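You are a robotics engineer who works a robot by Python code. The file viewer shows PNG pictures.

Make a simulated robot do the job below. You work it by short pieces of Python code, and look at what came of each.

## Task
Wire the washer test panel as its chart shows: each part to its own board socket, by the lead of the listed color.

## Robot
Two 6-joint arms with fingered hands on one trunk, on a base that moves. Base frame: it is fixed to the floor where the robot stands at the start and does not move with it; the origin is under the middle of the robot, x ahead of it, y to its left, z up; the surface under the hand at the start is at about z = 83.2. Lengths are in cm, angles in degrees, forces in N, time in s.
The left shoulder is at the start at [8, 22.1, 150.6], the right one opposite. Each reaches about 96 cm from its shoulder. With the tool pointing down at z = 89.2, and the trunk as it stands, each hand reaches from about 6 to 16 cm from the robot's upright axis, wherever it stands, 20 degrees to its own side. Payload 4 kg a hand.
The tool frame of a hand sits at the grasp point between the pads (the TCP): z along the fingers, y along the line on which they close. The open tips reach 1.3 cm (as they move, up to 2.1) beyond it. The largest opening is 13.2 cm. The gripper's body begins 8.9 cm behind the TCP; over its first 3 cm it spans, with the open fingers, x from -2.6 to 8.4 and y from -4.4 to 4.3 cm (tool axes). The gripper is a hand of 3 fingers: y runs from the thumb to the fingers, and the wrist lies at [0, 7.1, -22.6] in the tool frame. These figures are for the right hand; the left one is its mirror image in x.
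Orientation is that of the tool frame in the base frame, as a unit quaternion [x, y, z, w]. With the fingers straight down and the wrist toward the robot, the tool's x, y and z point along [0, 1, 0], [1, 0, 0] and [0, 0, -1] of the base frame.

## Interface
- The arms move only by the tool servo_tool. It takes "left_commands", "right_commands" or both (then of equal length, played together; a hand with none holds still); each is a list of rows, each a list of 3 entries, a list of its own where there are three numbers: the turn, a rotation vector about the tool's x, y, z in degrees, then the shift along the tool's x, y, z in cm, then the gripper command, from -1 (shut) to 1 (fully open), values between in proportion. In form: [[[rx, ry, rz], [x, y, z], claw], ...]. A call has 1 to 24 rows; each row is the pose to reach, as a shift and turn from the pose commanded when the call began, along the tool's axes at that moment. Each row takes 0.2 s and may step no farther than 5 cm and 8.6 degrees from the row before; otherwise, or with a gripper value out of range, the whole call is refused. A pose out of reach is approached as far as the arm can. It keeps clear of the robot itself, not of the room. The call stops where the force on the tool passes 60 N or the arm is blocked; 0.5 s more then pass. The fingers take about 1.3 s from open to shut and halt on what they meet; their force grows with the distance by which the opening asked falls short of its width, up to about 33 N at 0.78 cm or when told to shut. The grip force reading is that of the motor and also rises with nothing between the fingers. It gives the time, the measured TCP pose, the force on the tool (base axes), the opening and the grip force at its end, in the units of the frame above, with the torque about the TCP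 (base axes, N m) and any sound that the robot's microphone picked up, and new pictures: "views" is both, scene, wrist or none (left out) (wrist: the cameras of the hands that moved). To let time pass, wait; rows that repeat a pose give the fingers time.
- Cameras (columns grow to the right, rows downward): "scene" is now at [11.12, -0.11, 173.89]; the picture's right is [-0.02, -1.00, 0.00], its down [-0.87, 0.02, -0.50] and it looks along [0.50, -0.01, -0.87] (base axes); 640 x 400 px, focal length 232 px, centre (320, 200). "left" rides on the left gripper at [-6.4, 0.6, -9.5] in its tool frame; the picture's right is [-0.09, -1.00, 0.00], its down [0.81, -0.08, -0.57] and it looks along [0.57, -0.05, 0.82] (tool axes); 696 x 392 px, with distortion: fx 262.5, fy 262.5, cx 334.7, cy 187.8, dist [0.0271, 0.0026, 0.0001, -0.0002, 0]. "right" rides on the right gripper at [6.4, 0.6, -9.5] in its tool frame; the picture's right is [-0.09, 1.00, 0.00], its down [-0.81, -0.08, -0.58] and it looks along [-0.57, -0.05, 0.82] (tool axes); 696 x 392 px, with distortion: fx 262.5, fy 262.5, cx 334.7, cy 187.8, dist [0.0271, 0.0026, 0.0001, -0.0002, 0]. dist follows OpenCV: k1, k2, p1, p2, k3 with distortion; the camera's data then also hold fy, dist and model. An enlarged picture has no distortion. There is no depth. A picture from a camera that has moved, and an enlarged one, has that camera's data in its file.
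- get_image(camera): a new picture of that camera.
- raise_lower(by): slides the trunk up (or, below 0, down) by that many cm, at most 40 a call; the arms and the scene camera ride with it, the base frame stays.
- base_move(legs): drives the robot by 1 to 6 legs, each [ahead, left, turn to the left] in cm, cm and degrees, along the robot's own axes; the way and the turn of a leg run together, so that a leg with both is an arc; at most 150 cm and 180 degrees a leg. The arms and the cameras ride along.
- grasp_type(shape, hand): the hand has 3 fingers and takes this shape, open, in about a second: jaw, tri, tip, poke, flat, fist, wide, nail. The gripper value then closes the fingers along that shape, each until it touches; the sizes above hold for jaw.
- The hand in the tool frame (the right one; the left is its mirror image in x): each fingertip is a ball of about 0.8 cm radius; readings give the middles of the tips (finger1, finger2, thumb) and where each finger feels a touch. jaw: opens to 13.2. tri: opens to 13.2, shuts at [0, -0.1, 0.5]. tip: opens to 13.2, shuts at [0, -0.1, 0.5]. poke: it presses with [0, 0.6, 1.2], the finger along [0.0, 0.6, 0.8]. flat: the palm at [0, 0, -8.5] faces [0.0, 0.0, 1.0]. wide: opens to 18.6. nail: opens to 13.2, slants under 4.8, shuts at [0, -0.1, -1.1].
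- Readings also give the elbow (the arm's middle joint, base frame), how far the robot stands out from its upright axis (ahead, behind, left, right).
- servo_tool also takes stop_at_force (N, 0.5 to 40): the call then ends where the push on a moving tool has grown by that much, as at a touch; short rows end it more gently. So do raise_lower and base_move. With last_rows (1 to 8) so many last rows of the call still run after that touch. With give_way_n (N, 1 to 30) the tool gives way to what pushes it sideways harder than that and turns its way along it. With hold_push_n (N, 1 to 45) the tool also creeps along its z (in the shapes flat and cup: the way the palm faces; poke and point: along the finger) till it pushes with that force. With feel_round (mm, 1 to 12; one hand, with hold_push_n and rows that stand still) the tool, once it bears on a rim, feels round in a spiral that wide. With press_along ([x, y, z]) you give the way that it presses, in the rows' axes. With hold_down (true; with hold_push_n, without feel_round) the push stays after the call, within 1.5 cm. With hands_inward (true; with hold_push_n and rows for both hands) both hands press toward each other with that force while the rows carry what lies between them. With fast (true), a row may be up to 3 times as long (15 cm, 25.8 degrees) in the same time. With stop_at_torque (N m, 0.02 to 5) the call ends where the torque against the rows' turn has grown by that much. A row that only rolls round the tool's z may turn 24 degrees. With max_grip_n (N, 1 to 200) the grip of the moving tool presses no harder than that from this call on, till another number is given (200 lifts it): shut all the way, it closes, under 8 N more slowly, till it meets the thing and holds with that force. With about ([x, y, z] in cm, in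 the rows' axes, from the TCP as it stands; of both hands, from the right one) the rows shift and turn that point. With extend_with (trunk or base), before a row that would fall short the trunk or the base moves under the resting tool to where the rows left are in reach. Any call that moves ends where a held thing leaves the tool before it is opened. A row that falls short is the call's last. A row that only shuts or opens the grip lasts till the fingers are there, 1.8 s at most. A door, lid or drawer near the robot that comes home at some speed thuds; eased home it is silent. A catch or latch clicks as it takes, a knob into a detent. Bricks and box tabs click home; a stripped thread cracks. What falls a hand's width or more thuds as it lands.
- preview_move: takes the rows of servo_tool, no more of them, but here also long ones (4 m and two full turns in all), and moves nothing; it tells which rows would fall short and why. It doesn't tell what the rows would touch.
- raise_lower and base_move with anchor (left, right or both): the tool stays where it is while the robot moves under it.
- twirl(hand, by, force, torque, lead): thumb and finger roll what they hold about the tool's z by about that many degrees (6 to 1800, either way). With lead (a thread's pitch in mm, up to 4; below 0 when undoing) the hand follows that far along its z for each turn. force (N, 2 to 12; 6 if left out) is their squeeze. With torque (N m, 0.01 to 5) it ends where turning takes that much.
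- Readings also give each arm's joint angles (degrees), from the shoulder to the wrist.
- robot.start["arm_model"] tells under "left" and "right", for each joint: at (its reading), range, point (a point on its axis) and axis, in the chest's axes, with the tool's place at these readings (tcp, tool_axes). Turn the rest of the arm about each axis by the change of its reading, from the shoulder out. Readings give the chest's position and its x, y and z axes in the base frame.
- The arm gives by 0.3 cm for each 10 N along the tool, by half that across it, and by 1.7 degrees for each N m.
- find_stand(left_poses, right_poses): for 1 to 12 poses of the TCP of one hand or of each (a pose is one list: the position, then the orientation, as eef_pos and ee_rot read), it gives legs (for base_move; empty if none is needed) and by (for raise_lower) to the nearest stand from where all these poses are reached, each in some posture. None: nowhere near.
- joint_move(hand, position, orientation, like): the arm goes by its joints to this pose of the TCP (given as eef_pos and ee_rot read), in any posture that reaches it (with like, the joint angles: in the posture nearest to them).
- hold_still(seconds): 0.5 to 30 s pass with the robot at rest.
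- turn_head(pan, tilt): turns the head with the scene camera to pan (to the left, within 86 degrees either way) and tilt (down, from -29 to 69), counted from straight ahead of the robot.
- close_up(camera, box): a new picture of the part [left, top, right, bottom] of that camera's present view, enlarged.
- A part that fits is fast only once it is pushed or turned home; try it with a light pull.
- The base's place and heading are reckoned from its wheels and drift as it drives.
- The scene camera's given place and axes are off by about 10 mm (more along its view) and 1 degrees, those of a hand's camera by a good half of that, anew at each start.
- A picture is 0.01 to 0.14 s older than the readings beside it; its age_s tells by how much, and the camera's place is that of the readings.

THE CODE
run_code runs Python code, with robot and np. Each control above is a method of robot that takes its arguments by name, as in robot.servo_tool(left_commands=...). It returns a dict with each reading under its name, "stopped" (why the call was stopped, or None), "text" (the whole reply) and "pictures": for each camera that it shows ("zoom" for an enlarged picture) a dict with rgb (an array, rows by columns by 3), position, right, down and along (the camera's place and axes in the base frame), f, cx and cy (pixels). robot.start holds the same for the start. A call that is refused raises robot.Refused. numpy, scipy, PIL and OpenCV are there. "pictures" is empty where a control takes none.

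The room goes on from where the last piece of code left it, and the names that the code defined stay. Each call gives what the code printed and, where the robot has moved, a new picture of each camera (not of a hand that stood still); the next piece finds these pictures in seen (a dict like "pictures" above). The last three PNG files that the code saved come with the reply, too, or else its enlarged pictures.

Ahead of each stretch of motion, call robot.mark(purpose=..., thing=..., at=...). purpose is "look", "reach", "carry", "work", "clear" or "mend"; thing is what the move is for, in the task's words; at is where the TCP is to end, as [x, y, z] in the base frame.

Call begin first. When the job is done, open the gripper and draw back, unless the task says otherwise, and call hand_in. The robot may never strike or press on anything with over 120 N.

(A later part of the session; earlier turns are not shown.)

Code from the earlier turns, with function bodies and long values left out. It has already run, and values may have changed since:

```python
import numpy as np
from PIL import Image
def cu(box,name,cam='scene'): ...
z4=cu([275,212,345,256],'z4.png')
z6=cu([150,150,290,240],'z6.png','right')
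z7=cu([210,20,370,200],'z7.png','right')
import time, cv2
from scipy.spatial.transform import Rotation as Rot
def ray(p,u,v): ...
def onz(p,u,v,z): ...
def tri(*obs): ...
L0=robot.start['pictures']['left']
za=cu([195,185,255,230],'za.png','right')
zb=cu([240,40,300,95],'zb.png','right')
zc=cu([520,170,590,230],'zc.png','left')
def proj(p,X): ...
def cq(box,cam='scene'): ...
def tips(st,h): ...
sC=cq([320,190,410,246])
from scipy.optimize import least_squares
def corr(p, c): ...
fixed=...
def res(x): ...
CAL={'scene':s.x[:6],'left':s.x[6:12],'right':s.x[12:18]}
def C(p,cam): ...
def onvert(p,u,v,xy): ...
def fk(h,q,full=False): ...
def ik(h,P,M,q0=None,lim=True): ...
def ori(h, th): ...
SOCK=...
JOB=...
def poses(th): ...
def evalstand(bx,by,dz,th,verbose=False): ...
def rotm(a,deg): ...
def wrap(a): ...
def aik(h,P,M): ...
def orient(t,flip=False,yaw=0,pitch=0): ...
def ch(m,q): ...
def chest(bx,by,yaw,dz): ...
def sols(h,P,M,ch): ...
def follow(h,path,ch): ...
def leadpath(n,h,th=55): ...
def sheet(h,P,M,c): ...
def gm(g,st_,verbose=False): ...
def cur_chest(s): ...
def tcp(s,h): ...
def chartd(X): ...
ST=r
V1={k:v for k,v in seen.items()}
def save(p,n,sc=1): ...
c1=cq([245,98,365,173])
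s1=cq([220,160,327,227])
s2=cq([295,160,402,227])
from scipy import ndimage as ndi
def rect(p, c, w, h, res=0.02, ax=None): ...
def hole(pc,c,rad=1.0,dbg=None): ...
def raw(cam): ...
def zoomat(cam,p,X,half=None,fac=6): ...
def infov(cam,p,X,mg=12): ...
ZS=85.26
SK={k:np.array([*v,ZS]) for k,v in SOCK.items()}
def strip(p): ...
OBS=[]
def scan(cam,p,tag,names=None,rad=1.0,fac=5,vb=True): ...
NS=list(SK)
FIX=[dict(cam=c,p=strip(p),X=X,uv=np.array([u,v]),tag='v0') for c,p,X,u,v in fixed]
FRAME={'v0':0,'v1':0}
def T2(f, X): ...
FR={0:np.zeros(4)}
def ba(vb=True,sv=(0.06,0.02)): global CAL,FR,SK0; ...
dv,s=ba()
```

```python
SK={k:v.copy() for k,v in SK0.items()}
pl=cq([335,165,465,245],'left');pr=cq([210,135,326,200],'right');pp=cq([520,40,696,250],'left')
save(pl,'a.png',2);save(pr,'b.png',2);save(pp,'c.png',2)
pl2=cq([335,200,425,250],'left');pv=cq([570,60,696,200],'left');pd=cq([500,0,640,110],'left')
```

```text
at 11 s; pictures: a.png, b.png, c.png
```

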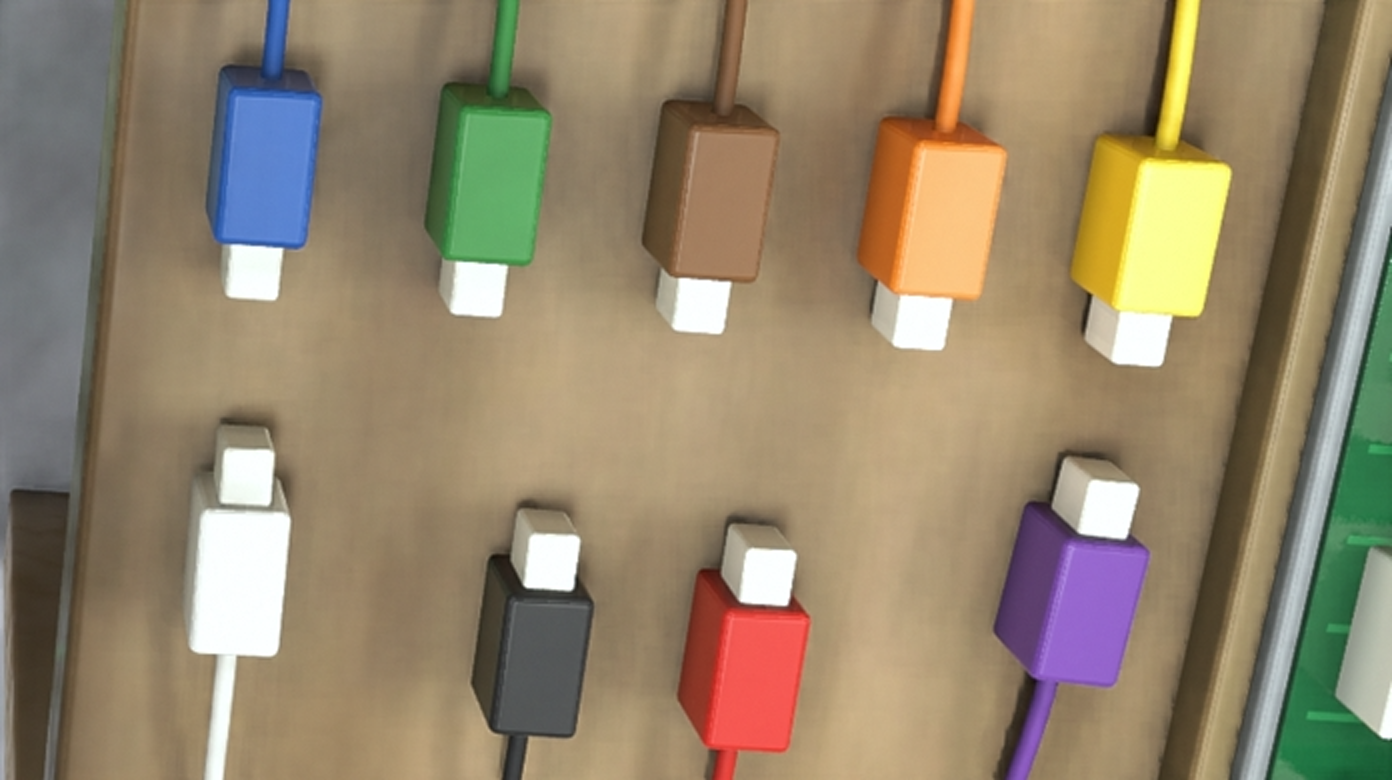

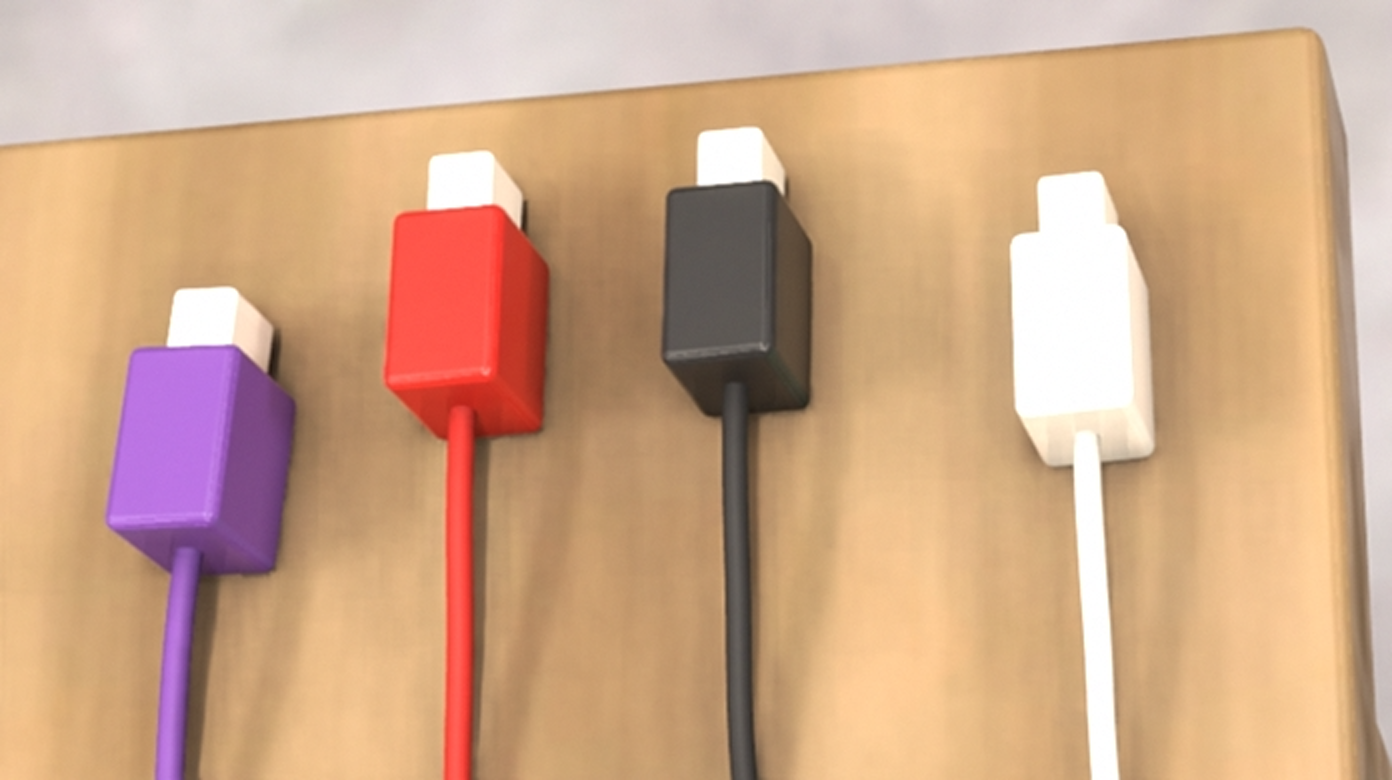

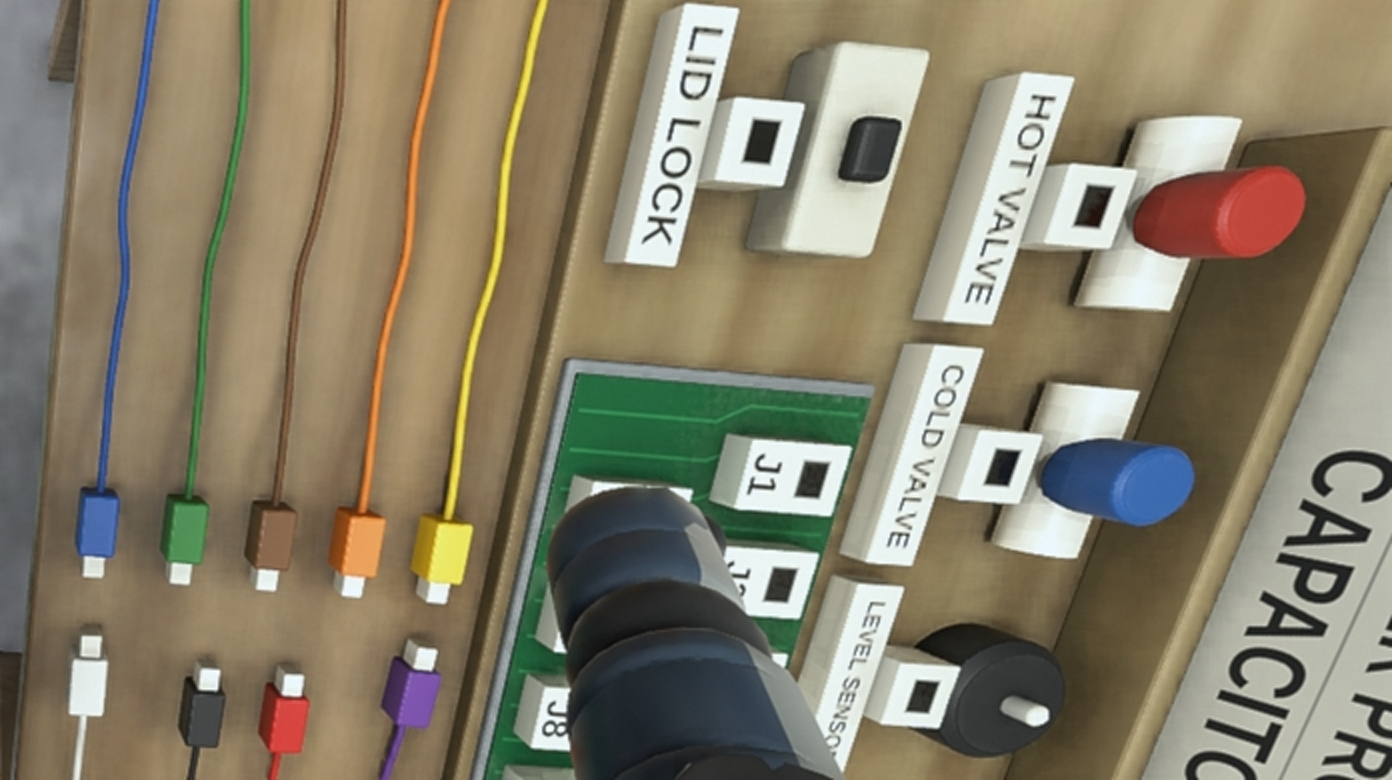

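```python
DIM=np.array([1.4,1.8,2.4,0.8,1.2,1.0]);RR=(0.09,0.06)
def boxes(D): return [(np.zeros(3),D[:3]/2,RR[0]),(np.array([0,0,D[2]/2+D[5]/2]),D[3:]/2,RR[1])]
def hitbox(o,X,c,hs):
    d=X-o
    with np.errstate(all='ignore'):
        t1=(c-hs-o)/d;t2=(c+hs-o)/d
    tn=np.minimum(t1,t2).max(-1);tf=np.maximum(t1,t2).min(-1)
    return (tn<tf)&(tn<0.9995)&(tf>0)
def segd(o,X,a,b):
    # distance between segments o->X (many) and a->b, sampled
    s=np.linspace(0,1,12)[:,None];Q=a+(b-a)*s;d=X-o
    t=np.clip(((Q[None]-o)*d[:,None]).sum(-1)/(d*d).sum(-1)[:,None],0,1)
    return np.linalg.norm(o+t[...,None]*d[:,None]-Q[None],axis=-1).min(1)
def edges(pc,P,M,D,occ=(),step=0.07):
    o=M.T@(pc['position']-P);out=[];B=boxes(D)
    for bi,(c,hs,rr) in enumerate(B):
        for k in range(3):
            i,j=[a for a in range(3) if a!=k]
            for si in(1,-1):
                for sj in(1,-1):
                    if bi==1 and ((i==2 and si<0) or (j==2 and sj<0)): continue
                    fi=si*(o[i]-c[i])>hs[i]-rr;fj=sj*(o[j]-c[j])>hs[j]-rr
                    if fi==fj: continue
                    n=max(3,int(2*hs[k]/step))
                    for s in np.linspace(-1+0.14/hs[k],1-0.14/hs[k],n): out.append((bi,k,i,j,si,sj,s))
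    E=np.array(out);X,N=epts(E,o,D)
    vis=np.ones(len(E),bool)
    for bi,(c,hs,rr) in enumerate(B): vis&=~((E[:,0]!=bi)&hitbox(o,X,c,hs+0.0))
    vis&=segd(o,X,np.array([0,0,-D[2]/2]),np.array([0,0,-D[2]/2-2.5]))>0.24
    Xw=P+X@M.T
    for a,b,rad in occ: vis&=segd(pc['position'],Xw,a,b)>rad
    return E[vis]
def epts(E,o,D):
    B=boxes(D);n=len(E);ar=np.arange(n);bi,k,i,j=E[:,:4].astype(int).T;si,sj,s=E[:,4:].T
    c=np.array([b[0] for b in B])[bi];hs=np.array([b[1] for b in B])[bi];rr=np.array([b[2] for b in B])[bi]
    X=c.copy();X[ar,k]+=s*hs[ar,k];X[ar,i]+=si*(hs[ar,i]-rr);X[ar,j]+=sj*(hs[ar,j]-rr)
    T=np.zeros((n,3));T[ar,k]=1;N=np.cross(T,X-o);N/=np.linalg.norm(N,axis=1)[:,None]
    N*=np.sign(N[ar,i]*si+N[ar,j]*sj)[:,None]
    return X+N*rr[:,None],N
def match(pc,P,M,D,rng,occ=()):
    E=edges(pc,P,M,D,occ);o=M.T@(pc['position']-P);X,N=epts(E,o,D)
    uv=proj(pc,P+X@M.T);n2=proj(pc,P+(X+0.01*N)@M.T)-uv;sc=np.linalg.norm(n2,axis=1)/0.01;n2/=np.linalg.norm(n2,axis=1)[:,None]
    if '_f' not in pc: pc['_f']=cv2.GaussianBlur(pc['rgb'].astype(np.float32),(0,0),0.8)
    R_=max(3,int(rng*np.median(sc)));s=np.arange(-R_-1,R_+2)
    G=(uv[:,None]+s[None,:,None]*n2[:,None]-0.5).astype(np.float32)
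    V=cv2.remap(pc['_f'],G[...,0],G[...,1],cv2.INTER_LINEAR,borderMode=cv2.BORDER_REPLICATE)
    g=np.linalg.norm(V[:,2:]-V[:,:-2],axis=2);w=g*np.exp(-0.5*(s[1:-1]/(R_*0.9))**2)
    b=np.clip(w.argmax(1),1,g.shape[1]-2);ar=np.arange(len(E));g0,g1,g2=g[ar,b-1],g[ar,b],g[ar,b+1]
    off=s[1:-1][b]+np.clip(0.5*(g0-g2)/np.minimum(g0-2*g1+g2,-1e-3),-1,1)
    H,W=pc['rgb'].shape[:2];ok=(g1>9)&(uv[:,0]>2)&(uv[:,0]<W-2)&(uv[:,1]>2)&(uv[:,1]<H-2)
    return E[ok],(uv+off[:,None]*n2)[ok],n2[ok],sc[ok],np.minimum(g1[ok]/30,1)
def fitplug(pcs,par,x0,prior=None,rngs=(0.5,0.3,0.15,0.08,0.06),occ=()):
    x=np.array(x0,float)
    for rng in rngs:
        P,M,D=par(x);ms=[match(pc,P,M,D,rng,occ) for pc in pcs]
        def res(y,raw=False):
            P,M,D=par(y);r=[]
            for pc,(E,t,n2,sc,w) in zip(pcs,ms):
                X,_=epts(E,M.T@(pc['position']-P),D);d=((proj(pc,P+X@M.T)-t)*n2).sum(1)/sc;r.append(d if raw else d*w/0.02)
            if prior is not None and not raw: r.append(prior(y))
            return np.concatenate(r)
        s=least_squares(res,x,loss='cauchy',f_scale=max(0.7,rng*8));x=s.x
    d=res(x,True)
    return x,(len(d),round(float(np.mean(np.abs(d)<0.02)),2),round(float(np.median(np.abs(d))),4))
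def draw(pc,items,sc=2,occ=()):
    im=cv2.resize(pc['rgb'],None,fx=sc,fy=sc,interpolation=cv2.INTER_CUBIC)
    for P,M,D in items:
        E=edges(pc,P,M,D,occ);X,_=epts(E,M.T@(pc['position']-P),D)
        for u,v in proj(pc,P+X@M.T)*sc: cv2.circle(im,(int(u),int(v)),1,(0,255,255),-1)
    return im
def lying(sgn,yaw=0): # columns: narrow, wide, axis
    return rotm([0,0,1],yaw)@np.array([[1,0,0],[0,0,-sgn],[0,sgn,0.]]).T
print(np.linalg.det(lying(1)),np.linalg.det(lying(-1)))
pcs=[C(za,'right'),C(pr,'right')]
its=[]
for nm,xy in(('purple',(52.9,-27.3)),('red',(49.65,-28.75))):
    par=lambda x:(x[:3],lying(-1,x[3]),DIM)
    x,q=fitplug(pcs,par,[*xy,82.6,0]);print(nm,x,q)
    par=lambda x:(x[:3],lying(-1,x[3]),x[4:])
    x,q=fitplug(pcs,par,np.r_[x,DIM],rngs=(0.15,0.08,0.06));print(nm,x.round(3),q);its.append(par(x))
save(draw(pcs[0],its),'a.png');save(draw(pcs[1],its),'b.png')
```

```text
1.0 1.0
purple [ 52.96 -27.63  82.74  -1.82] (323, 0.53, 0.0186)
purple [ 52.97 -27.65  82.75  -2.5    1.36   1.81   2.37   0.77   1.21   0.93] (299, 0.83, 0.0052)
red [ 49.71 -29.24  82.73   1.37] (279, 0.52, 0.0188)
red [ 49.72 -29.26  82.73   0.63   1.37   1.77   2.37   0.78   1.19   0.93] (278, 0.85, 0.0048)
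at 11 s; pictures: a.png, b.png
```

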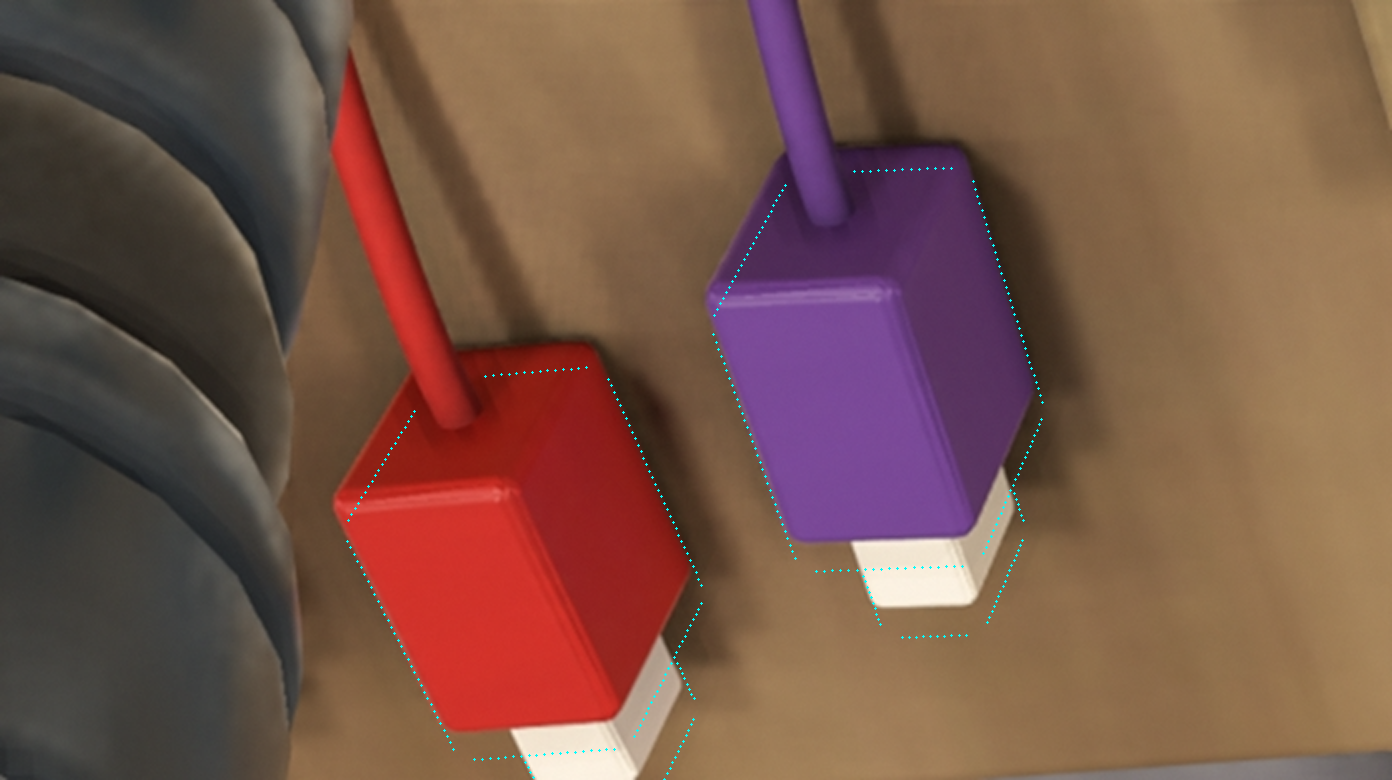

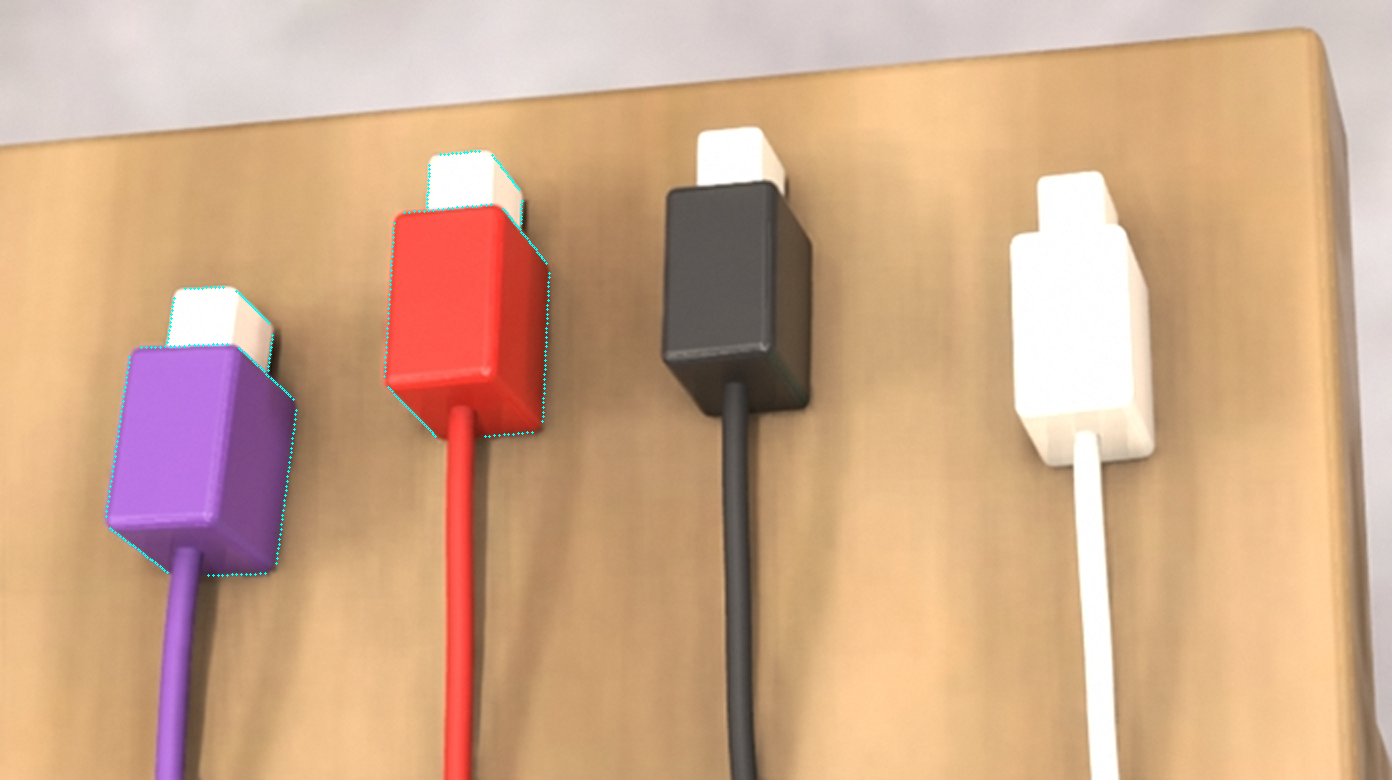

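```python
DIM=np.array([1.4,1.8,2.4,0.8,1.2,0.95])
ZPL=82.5
# plug name -> x,y,yaw ; suffix L: points +y, R: points -y
PL={}
for n,(sl,sr,x,yl,yr) in JOB.items():
    PL[n+'L']=np.array([x-0.2,yl+0.1,0]);PL[n+'R']=np.array([x-0.2,yr+0.1,0])
PL['purpleL'][0]=54.75;PL['purpleR'][0]=52.9
def fitly(pc,n,x0=None,occ=(),z=None,multi=True):
    sg=1 if n[-1]=='L' else -1;z=ZPL if z is None else z
    x0=PL[n] if x0 is None else x0;best=None
    par=lambda x:(np.array([x[0],x[1],z]),lying(sg,x[2]),DIM)
    for d in ([(0,0),(0,.35),(0,-.35),(.35,0),(-.35,0)] if multi else [(0,0)]):
        x,q=fitplug([pc],par,x0+[*d,0],rngs=(0.45,0.25,0.12,0.07),occ=occ)
        if best is None or q[1]*q[0]>best[1][1]*best[1][0]: best=(x,q)
        if q[1]>0.8: break
    return best[0],best[1],par(best[0])
POBS=[]
sR=cq([345,205,410,255]);sL=cq([205,205,270,255])
t0=time.time()
for cam,p,tag,ns in(('right',za,'v0',['purpleR']),('right',z6,'v0',['redR']),('right',pr,'v1',['purpleR','redR','blackR','whiteR']),
   ('left',pl,'v1',['yellowR','orangeR','brownR','greenR','blueR','purpleL','redL','blackL','whiteL']),
   ('scene',z4,'v0',['yellowR','orangeR','brownR','greenR','blueR','purpleL','redL','blackL','whiteL']),
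   ('scene',sC,'v0',['purpleR','redR','blackR']),('scene',sR,'v1',['purpleR','whiteR']),('scene',sL,'v1',['yellowL','orangeL','brownL','greenL','blueL'])):
    pc=C(p,cam);its=[]
    for n in ns:
        x,q,it=fitly(pc,n);its.append(it);print(cam,tag,n,x,q)
        if q[1]>0.45: POBS.append(dict(cam=cam,p=strip(p),n=n,uv=proj(pc,it[0]),tag=tag))
        if cam=='scene': PL[n]=x
    if p is pl: save(draw(pc,its),'a.png')
    if p is z4: save(draw(pc,its),'b.png')
    if p is sL: save(draw(pc,its),'c.png')
print(time.time()-t0)
```

```text
right v0 purpleR [ 52.85 -27.57  -3.8 ] (192, 0.67, 0.0093)
right v0 redR [ 49.56 -29.17  -0.79] (193, 0.61, 0.0153)
right v1 purpleR [ 53.09 -27.76  -1.83] (199, 0.9, 0.0093)
right v1 redR [ 49.8  -29.36   1.  ] (195, 0.84, 0.0059)
right v1 blackR [ 46.35 -29.39   0.95] (193, 0.96, 0.0059)
right v1 whiteR [ 42.01 -28.37   1.43] (177, 0.94, 0.0023)
left v1 yellowR [55.   10.98  0.7 ] (202, 0.48, 0.0213)
left v1 orangeR [51.57 10.98  0.91] (200, 0.56, 0.0174)
left v1 brownR [48.16 10.98  0.42] (199, 0.56, 0.0152)
left v1 greenR [44.72 10.98  0.59] (197, 0.68, 0.0094)
left v1 blueR [41.29 10.97  0.78] (197, 0.68, 0.0088)
left v1 purpleL [54.95  4.84 -2.5 ] (182, 0.59, 0.0153)
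left v1 redL [49.87  3.3   0.73] (184, 0.6, 0.0147)
left v1 blackL [46.45  3.3   0.73] (190, 0.65, 0.0114)
left v1 whiteL [41.58  4.35  1.96] (193, 0.66, 0.0102)
scene v0 yellowR [55.03 11.    0.98] (181, 0.49, 0.0214)
scene v0 orangeR [51.62 10.99  0.38] (182, 0.58, 0.0171)
scene v0 brownR [48.23 11.02  0.11] (182, 0.49, 0.0209)
scene v0 greenR [44.81 11.02  0.22] (183, 0.63, 0.0111)
scene v0 blueR [41.39 11.01  0.86] (184, 0.53, 0.0171)
scene v0 purpleL [54.98  4.9  -2.63] (201, 0.5, 0.0199)
scene v0 redL [49.92  3.38  0.21] (202, 0.62, 0.0137)
scene v0 blackL [46.51  3.38  0.55] (201, 0.74, 0.0089)
scene v0 whiteL [41.65  4.42  1.16] (192, 0.49, 0.0232)
scene v0 purpleR [ 53.18 -27.51  -2.15] (201, 0.42, 0.0289)
scene v0 redR [ 49.93 -29.07   1.  ] (199, 0.46, 0.0223)
scene v0 blackR [ 46.55 -29.08   0.02] (199, 0.47, 0.0224)
scene v1 purpleR [ 53.17 -27.51  -1.38] (201, 0.45, 0.0248)
scene v1 whiteR [ 42.22 -28.03   1.96] (188, 0.53, 0.019)
scene v1 yellowL [55.05 43.54 -2.22] (198, 0.42, 0.0246)
scene v1 orangeL [51.64 43.53 -0.85] (198, 0.47, 0.0224)
scene v1 brownL [48.23 43.53 -0.43] (196, 0.56, 0.0102)
scene v1 greenL [44.8  43.53 -1.52] (196, 0.44, 0.0256)
scene v1 blueL [41.38 43.53 -1.7 ] (195, 0.61, 0.0151)
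13.07706093788147
at 11 s; pictures: a.png, b.png, c.png
```

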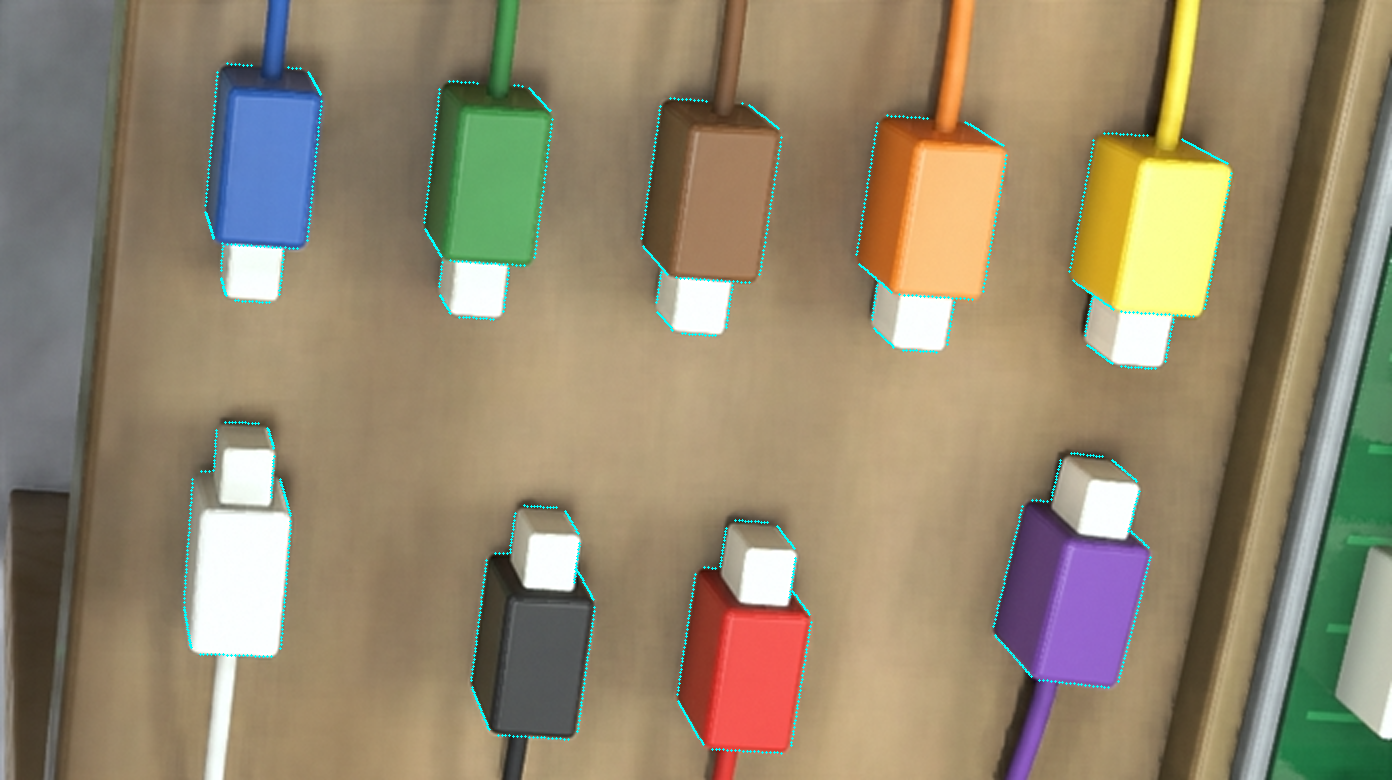

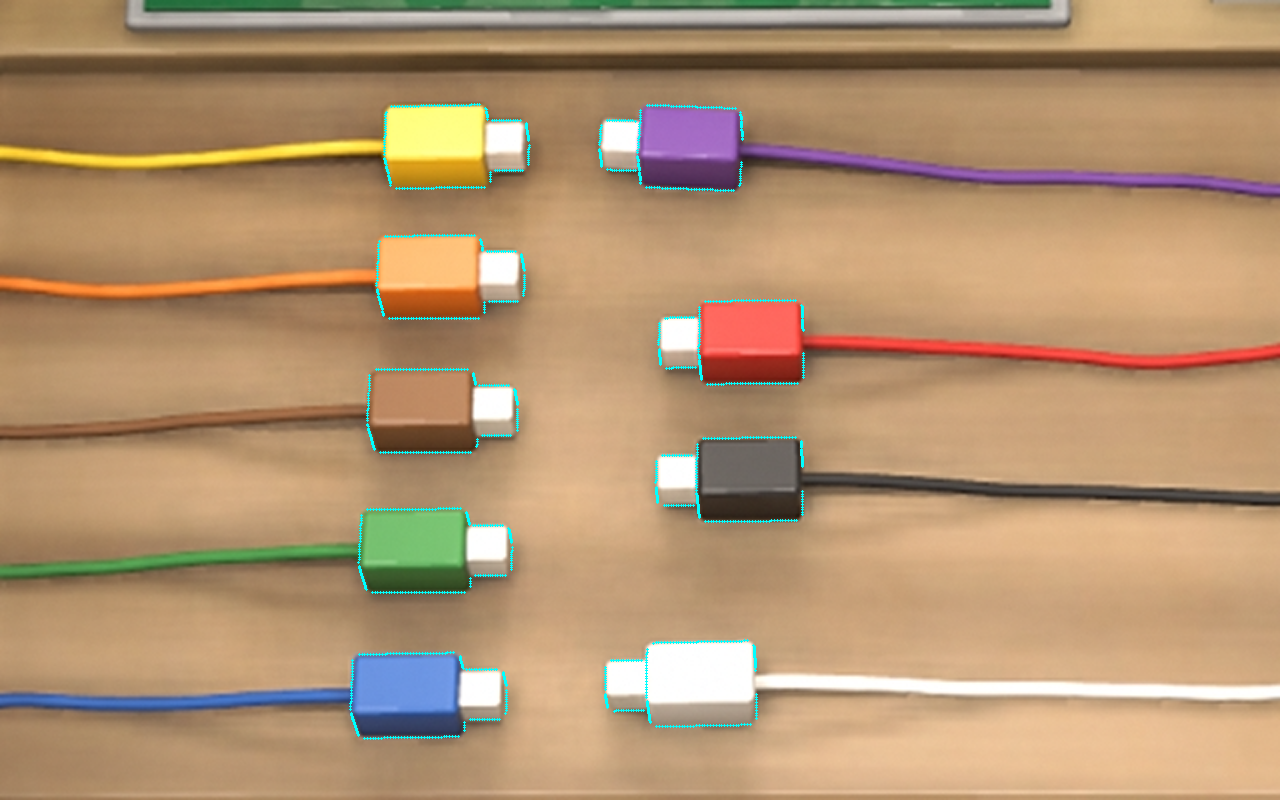

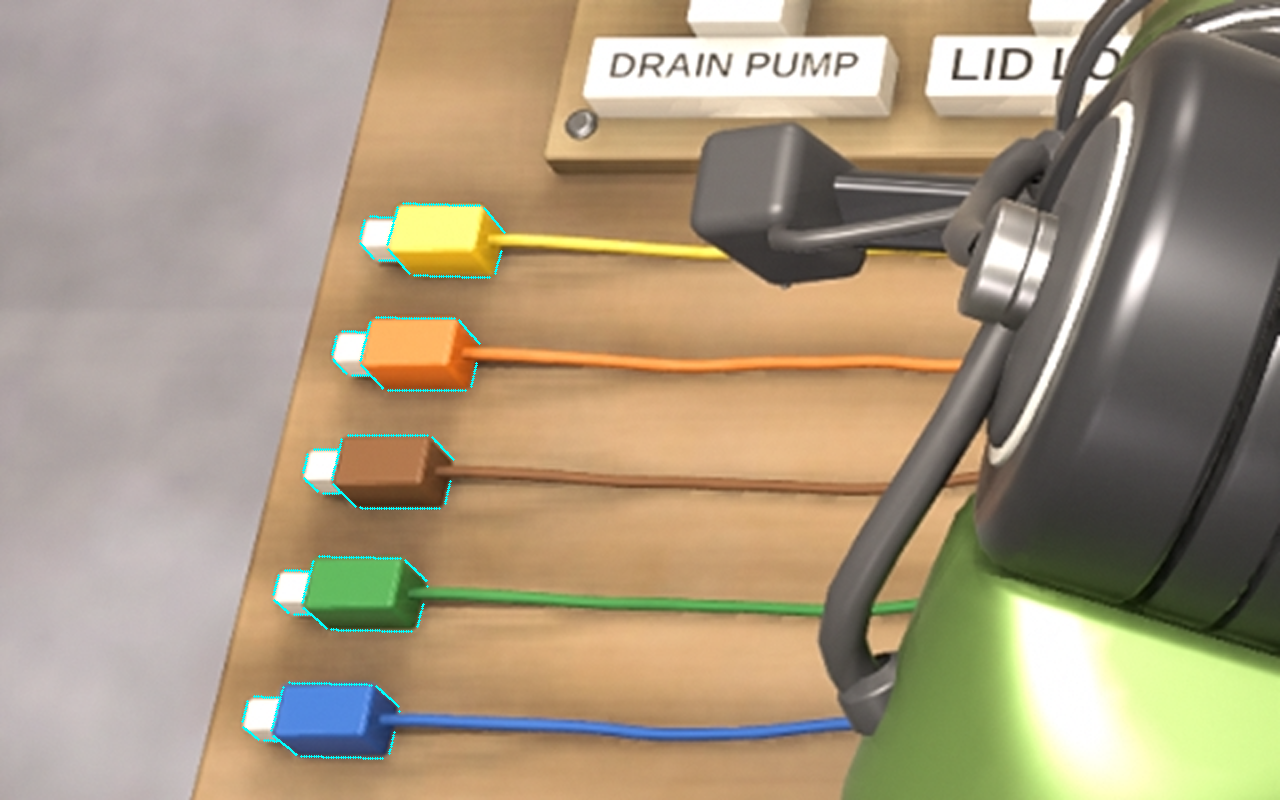

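```python
DIM=np.array([1.37,1.78,2.37,0.77,1.18,0.93])
# regular panel layout, relative to J3
LAY={'J1':(0,8),'J2':(0,4),'J3':(0,0),'J4':(0,-4),'J5':(0,-8),'J6':(-5.4,6),'J7':(-5.4,2),'J8':(-5.4,-2),'J9':(-5.4,-6),
'HOT':(6.89,18),'COLD':(6.89,9),'LEVEL':(6.89,0),'WATER':(6.89,-9),'SHIFTER':(6.89,-18),'LID':(-5.1,19),'DRAIN':(-5.1,28.5),'BUZ':(-5.1,-19),'CAP':(-5.1,-28.5)}
PAN=np.array([66.66,7.235,85.3,0.0,6.89,-5.1]);PLP={}
def layout(v):
    out={}
    for n,(a,b) in LAY.items():
        a=v[4] if a==6.89 else v[5] if a==-5.1 else a
        out[n]=v[:3]+rotm([0,0,1],v[3])@np.array([a,b,0])
    return out
DROP=set()
def ba(vb=True,sv=(0.05,0.015)):
    global CAL,SK0,PAN,ZPL
    AO=[o for o in OBS+POBS if o['tag'] not in DROP]
    views=sorted({(o['tag'],o['cam']) for o in AO});frs=sorted({FRAME[o['tag']] for o in AO}-{0});pn=sorted({o['n'] for o in AO if o['n'] not in LAY})
    def unpack(x):
        cal={'scene':x[:6],'left':x[6:12],'right':x[12:18]};P=layout(x[18:24]);i=25
        for k,n in enumerate(pn): P[n]=np.r_[x[i+2*k:i+2*k+2],x[24]]
        i+=2*len(pn);dv=dict(zip(views,x[i:i+6*len(views)].reshape(-1,6)));i+=6*len(views)
        fr=dict(zip(frs,x[i:].reshape(-1,4)));fr[0]=np.zeros(4)
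        return cal,P,dv,fr
    Ms=[];ps=[];xy=[]
    for o in AO:
        p=o['p'];M=np.stack([p['right'],p['down'],p['along']],1).astype(float);U,_,Vt=np.linalg.svd(M);M=U@Vt
        d=M.T@ray(dict(p,right=M[:,0],down=M[:,1],along=M[:,2]),*o['uv'])[1];Ms.append(M);ps.append(p['position']);xy.append(d[:2]/d[2])
    Ms=np.array(Ms);ps=np.array(ps,float);xy=np.array(xy);vi=np.array([views.index((o['tag'],o['cam'])) for o in AO]);fl=[0]+frs;fi=np.array([fl.index(FRAME[o['tag']]) for o in AO])
    issc=np.array([o['cam']=='scene' for o in AO]);ispl=np.array([o['n'] not in LAY for o in AO])
    def res(x):
        cal,P,dv,fr=unpack(x);c=np.array([cal[v[1]]+dv[v] for v in views]);Rv=Rot.from_rotvec(np.radians(c[:,:3])).as_matrix()
        f=np.array([fr[k] for k in fl])[fi];X=np.array([P[o['n']] for o in AO])-[65,7,0];cs,sn=np.cos(np.radians(f[:,2])),np.sin(np.radians(f[:,2]))
        X=np.stack([cs*X[:,0]-sn*X[:,1]+65+f[:,0],sn*X[:,0]+cs*X[:,1]+7+f[:,1],X[:,2]+f[:,3]],1)
        d=np.einsum('nji,nj->ni',Rv[vi],np.einsum('nji,nj->ni',Ms,X-ps)-c[vi,3:]);sg=np.where(issc,0.012,0.006+0.0003*d[:,2])+0.012*ispl
        r=[((d[:,:2]-xy*d[:,2:])/sg[:,None]).ravel()]
        for o in FIX: r.append((proj(corr(o['p'],cal[o['cam']]),o['X'])-o['uv'])/o['p']['f']/0.003)
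        r+=[x[:6]/1.0,x[6:18]/0.5]
        for v in views: r+=[dv[v][:3]/sv[0],dv[v][3:]/sv[1]]
        for k in frs: r.append(fr[k]/[2,2,2,0.03])
        return np.concatenate(r)
    x0=np.r_[CAL['scene'],CAL['left'],CAL['right'],PAN,ZPL,np.array([PLP[n][:2] if n in PLP else PL[n.split('#')[0]][:2] for n in pn]).ravel(),np.zeros(6*len(views)),np.array([FR.get(k,np.zeros(4)) for k in frs]).ravel()]
    s=least_squares(res,x0,loss='soft_l1',f_scale=2.5,max_nfev=30)
    cal,P,dv,fr=unpack(s.x);CAL={k:v.copy() for k,v in cal.items()};SK0={n:P[n] for n in LAY};PLP.update({n:P[n] for n in pn});FR.update(fr);PAN=s.x[18:24].copy();ZPL=s.x[24]
    sd=np.sqrt(np.diag(np.linalg.inv(s.jac.T@s.jac)))
    if vb:
        print('cost',round(s.cost,1),'n',len(AO));print(np.c_[s.x[:18].reshape(3,6),sd[:18].reshape(3,6)])
        print('panel',PAN,'zplug',round(ZPL,2),'sd',sd[18:25],{k:v for k,v in fr.items() if k})
        rr=np.linalg.norm(s.fun[:2*len(AO)].reshape(-1,2),axis=1)
        print('outl',[(o['tag'],o['cam'],o['n'],round(float(a),1)) for o,a in zip(AO,rr) if a>4])
    return dv,s
dv,s=ba()
for k,v in dv.items(): print(k,v)
print(PLP)
```

```text
cost 8.9 n 62
[[ 0.49 -1.17 -0.58 -0.73 -0.29 -1.18  0.1   0.06  0.05  0.1   0.17  0.05]
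 [ 0.11 -0.4   0.14  0.07 -0.02 -0.15  0.07  0.09  0.07  0.05  0.05  0.05]
 [-0.1   0.56  0.31 -0.33  0.24 -0.96  0.11  0.09  0.07  0.05  0.07  0.06]]
panel [66.57  7.19 85.54 -0.1   6.9  -5.09] zplug 82.95 sd [0.02 0.02 0.06 0.05 0.01 0.01 0.07] {}
outl []
('v0', 'left') [-0.01  0.01 -0.02 -0.    0.   -0.  ]
('v0', 'right') [-0.   -0.   -0.01  0.    0.   -0.  ]
('v0', 'scene') [-0.01 -0.    0.    0.    0.   -0.  ]
('v1', 'left') [ 0.01 -0.01  0.02  0.   -0.    0.  ]
('v1', 'right') [ 0.    0.01  0.01 -0.    0.    0.  ]
('v1', 'scene') [-0.01 -0.01 -0.01 -0.    0.   -0.  ]
{'blackL': array([46.29,  3.39, 82.95]), 'blackR': array([ 46.26, -28.98,  82.95]), 'blueL': array([41.24, 43.45, 82.95]), 'blueR': array([41.19, 11.02, 82.95]), 'brownL': array([48.07, 43.44, 82.95]), 'brownR': array([48.01, 11.02, 82.95]), 'greenR': array([44.6 , 11.02, 82.95]), 'orangeL': array([51.47, 43.44, 82.95]), 'orangeR': array([51.4 , 10.99, 82.95]), 'purpleL': array([54.74,  4.9 , 82.95]), 'purpleR': array([ 52.9 , -27.41,  82.95]), 'redL': array([49.7 ,  3.39, 82.95]), 'redR': array([ 49.65, -28.97,  82.95]), 'whiteL': array([41.45,  4.44, 82.95]), 'whiteR': array([ 41.96, -27.93,  82.95]), 'yellowR': array([54.81, 10.99, 82.95])}
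at 11 s; pictures: none, as the robot has not moved
```

```python
a=C(s1,'scene');b=C(pp,'left');a2=C(s2,'scene')
print('hot',tri((a,301,79),(b,627.5,104.5)),'cold',tri((a,414.5,78),(b,575,241.5)),'pin',tri((a,528.5,84),(b,517.5,356.5)),'lid',tri((a,273.5,218),(b,436,74)))
def ony(p,u,v,y):
    o,d=ray(p,u,v);return o+d*(y-o[1])/d[1]
T=ony(a,145,207,SK0['DRAIN'][1]);print('drain top',T,[onz(a,u/2,v/2,T[2]) for u,v in((236,357),(361,357),(347,472),(217,472))])
T=ony(a2,308,82,SK0['SHIFTER'][1]);print('shifter top',T,onz(a2,308,96,T[2]))
T=ony(a2,327,224,SK0['BUZ'][1]);print('buz top',T,onz(a2,327,241,T[2]))
print('valve r',onz(a,301,92,88.3),onz(a,284,79,88.3))
print('level top',tri((a,529,94),(b,503,347)))
robot.mark(purpose='reach',thing='white lead',at=[43,-24,93])
r=robot.base_move(legs=[[7.2,-7.9,0]]);print(r['stopped'],r['robot x, y, heading'])
r=robot.raise_lower(by=-13);print(r['text']);ST=r
```

```text
hot (array([77.48, 25.32, 86.89]), [0.05, 0.05]) cold (array([77.34, 16.21, 87.07]), [0.01, 0.01]) pin (array([77.07,  7.17, 86.51]), [0.01, 0.01]) lid (array([65.43, 26.36, 85.38]), [0.0, 0.0])
drain top [65.48 35.7  87.  ] [array([68.05, 38.19, 87.  ]), array([68.01, 33.41, 87.  ]), array([62.92, 33.15, 87.  ]), array([62.96, 38.  , 87.  ])]
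shifter top [ 76.87 -10.82  86.8 ] [ 75.5  -10.74  86.8 ]
buz top [ 65.22 -11.8   84.35] [ 63.71 -11.7   84.35]
valve r [75.12 24.74 88.3 ] [76.4  26.21 88.3 ]
level top (array([77.28,  7.28, 85.02]), [0.09, 0.09])
None [6.74, -7.79, -0.3]
t: 14.7
left_eef_pos: [44.0, 9.07, 96.03]
left_ee_rot: [-0.695, 0.698, 0.122, 0.122]
left_contact_force: [0.8, 0.1, -0.2]
left_ft_torque: [-0.03, -0.05, -0.03]
left_gripper_width: 13.2
left_gripper_force: 0.0
left_shape: jaw
left_fingertips: [[-1.22, 7.39, 0.5], [1.18, 7.4, 0.44], [0.01, -7.37, 0.35]]
left_joint angles: [-30.4, -12.6, 0.0, 138.9, -33.5, -94.9, -169.5]
left_elbow: [11.18, 16.36, 100.12]
right_eef_pos: [43.01, -23.91, 93.02]
right_ee_rot: [-0.626, 0.628, -0.326, -0.327]
right_contact_force: [0.6, 0.8, -0.9]
right_ft_torque: [0.01, 0.0, 0.01]
right_gripper_width: 13.21
right_gripper_force: 0.1
right_shape: tip
right_fingertips: [[1.16, 7.39, 0.51], [-1.22, 7.49, 0.52], [-0.05, -7.47, 0.38]]
right_joint angles: [-49.5, -8.2, 0.0, 114.9, -65.8, -100.7, -169.1]
right_elbow: [13.91, -31.18, 100.19]
trunk travel left (down, up): [-62.8, 21.2]
robot x, y, heading: [6.71, -7.76, -0.3]
stands out: [45.7, 29.0, 32.0, 32.2]
chest position: [7.25, -7.78, 137.61]
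chest axes: [[1.0, -0.0001, -0.0012], [0.0001, 1.0, -0.0002], [0.0012, 0.0002, 1.0]]
head pan, tilt: [-1.1, 59.8]
at 15 s; pictures: scene, right, left
```

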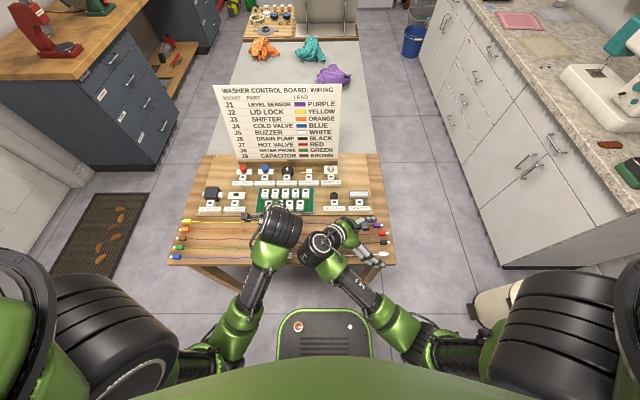

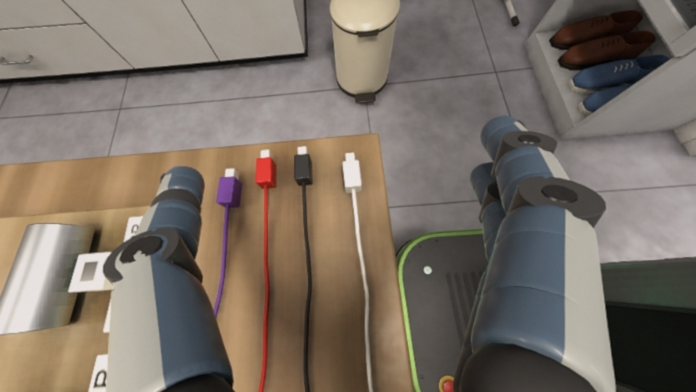

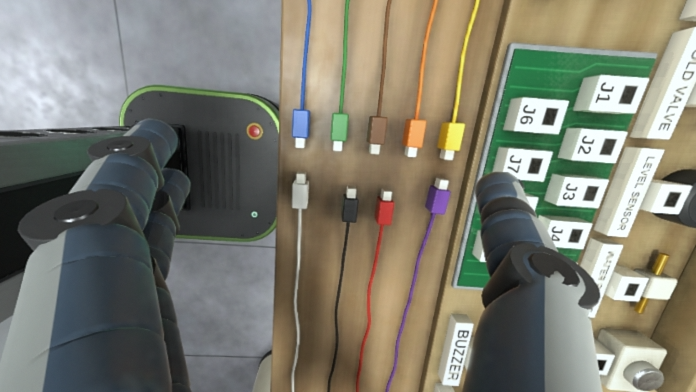

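```python
FRAME['v2']=1;FR[1]=np.zeros(4);CURF=1
def upd():
    global SK
    SK={n:T2(FR[CURF],SK0[n]) for n in SK0}
def plnow(n):
    X=T2(FR[CURF],PLP[n] if n in PLP else np.r_[PL[n][:2],ZPL]);return np.r_[X[:2],PL[n][2]+FR[CURF][2]]
def fingers(s,h):
    P,M=tcp(s,h);out=[]
    for t in s[h+'_fingertips']:
        t=np.array(t);b=np.array([t[0],np.sign(t[1]-0.0 if abs(t[1])>0.3 else 1)*(abs(t[1])+1.0),t[2]-3.5])
        out.append((P+M@t,P+M@b,0.95))
    return out
def scanpl(cam,p,tag,ns,fac=5,occ=(),add=True):
    out={}
    for n in ns:
        x0=plnow(n);X=np.r_[x0[:2],ZPL]
        if not infov(cam,p,X): continue
        z=zoomat(cam,p,X,fac=fac);pc=C(z,cam);x,q,it=fitly(pc,n,x0,occ=occ);print(cam,n,x,x-x0,q);out[n]=(x,q,pc,it)
        if add and q[1]>0.55 and q[0]>120: POBS.append(dict(cam=cam,p=strip(z),n=n,uv=proj(pc,it[0]),tag=tag))
    return out
upd();V=dict(seen)
for cam in('scene','left','right'): scan(cam,V[cam],'v2',vb=False)
ba();upd()
o1=scanpl('left',V['left'],'v2',['yellowR','orangeR','brownR','greenR','blueR','purpleL','redL','blackL','whiteL'])
o2=scanpl('right',V['right'],'v2',['purpleR','redR','blackR','whiteR'])
dv,s=ba();upd()
for k,v in dv.items(): print(k,v)
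for o,n in((o1,'purpleL'),(o1,'blueR'),(o1,'redL'),(o2,'redR'),(o2,'whiteR')):
    x,q,pc,it=o[n];sg=1 if n[-1]=='L' else -1
    par=lambda y:(np.r_[y[:2],ZPL],lying(sg,y[2]),y[3:])
    y,q=fitplug([pc],par,np.r_[x,DIM],prior=lambda y:(y[3:]-DIM)/0.05,rngs=(0.1,0.06));print(n,np.round(y,3).tolist(),q)
save(draw(o2['whiteR'][2],[o2['whiteR'][3]]),'a.png')
```

```text
cost 16.6 n 87
[[ 0.54 -1.21 -0.64 -0.66 -0.25 -1.26  0.07  0.05  0.05  0.07  0.11  0.04]
 [ 0.1  -0.35  0.07  0.03  0.07 -0.25  0.06  0.07  0.06  0.04  0.04  0.04]
 [ 0.1   0.45  0.24 -0.26  0.37 -1.05  0.1   0.09  0.07  0.05  0.06  0.05]]
panel [66.56  7.2  85.65 -0.03  6.9  -5.1 ] zplug 83.07 sd [0.02 0.02 0.04 0.04 0.01 0.01 0.06] {1: array([ 0.08,  0.02, -0.02,  0.  ])}
outl []
left yellowR [54.85 11.06 -0.19] [-0.01  0.06 -1.15] (207, 0.92, 0.0072)
left orangeR [51.44 11.06 -0.08] [-0.01  0.07 -0.44] (207, 0.91, 0.0033)
left brownR [48.03 11.07  0.16] [-0.03  0.05  0.07] (205, 0.89, 0.0057)
left greenR [44.64 11.06  0.16] [-0.02  0.04 -0.04] (207, 0.93, 0.0072)
left blueR [41.24 11.07 -0.27] [-0.01  0.06 -1.11] (207, 0.91, 0.0075)
left purpleL [54.77  4.96 -3.16] [-0.02  0.05 -0.51] (179, 0.95, 0.0049)
left redL [49.73  3.45  0.14] [-0.03  0.06 -0.06] (186, 0.92, 0.0046)
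left blackL [46.33  3.46  0.01] [-0.02  0.07 -0.52] (184, 0.77, 0.0118)
left whiteL [41.49  4.51  1.05] [-0.01  0.07 -0.09] (192, 0.92, 0.0085)
right purpleR [ 53.08 -27.4   -2.82] [ 0.09 -0.02 -1.43] (195, 0.87, 0.0079)
right redR [ 49.84 -28.95   0.26] [ 0.1  -0.   -0.73] (190, 0.88, 0.0039)
right blackR [ 46.45 -28.95   0.16] [0.1  0.01 0.15] (186, 0.94, 0.0049)
right whiteR [ 42.19 -27.87   0.9 ] [ 0.14  0.04 -1.04] (187, 0.86, 0.011)
cost 25.9 n 100
[[ 0.55 -1.22 -0.68 -0.66 -0.24 -1.23  0.07  0.05  0.04  0.07  0.11  0.04]
 [ 0.1  -0.36  0.01  0.04  0.08 -0.23  0.06  0.06  0.05  0.03  0.04  0.04]
 [ 0.09  0.45  0.2  -0.25  0.36 -1.06  0.1   0.09  0.06  0.05  0.05  0.04]]
panel [66.56  7.21 85.64 -0.01  6.9  -5.1 ] zplug 83.07 sd [0.02 0.02 0.04 0.04 0.01 0.01 0.05] {1: array([ 0.1 ,  0.02,  0.01, -0.02])}
outl []
('v0', 'left') [-0.    0.01 -0.02  0.   -0.    0.  ]
('v0', 'right') [-0.01  0.01 -0.03  0.   -0.    0.  ]
('v0', 'scene') [-0.01 -0.01  0.   -0.    0.   -0.  ]
('v1', 'left') [ 0.06 -0.03  0.04 -0.01 -0.01 -0.  ]
('v1', 'right') [ 0.05 -0.03  0.09 -0.01 -0.    0.01]
('v1', 'scene') [-0.01 -0.    0.    0.    0.   -0.01]
('v2', 'left') [-0.06  0.02 -0.02  0.01  0.01  0.  ]
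('v2', 'right') [-0.03  0.02 -0.04  0.01  0.01 -0.01]
('v2', 'scene') [ 0.01 -0.01 -0.01 -0.   -0.    0.01]
purpleL [54.773, 4.97, -3.267, 1.358, 1.79, 2.36, 0.765, 1.177, 0.912] (178, 0.98, 0.0013)
blueR [41.243, 11.072, -0.154, 1.345, 2.172, 2.365, 0.776, 1.304, 0.902] (217, 0.98, 0.0021)
redL [49.725, 3.456, -0.113, 1.358, 1.809, 2.334, 0.779, 1.163, 0.927] (185, 0.98, 0.0024)
redR [49.838, -28.956, 0.064, 1.354, 1.808, 2.344, 0.775, 1.166, 0.917] (191, 0.98, 0.0016)
whiteR [42.187, -27.887, 0.636, 1.395, 1.777, 2.332, 0.791, 1.181, 0.92] (187, 0.99, 0.0013)
at 15 s; pictures: a.png
```

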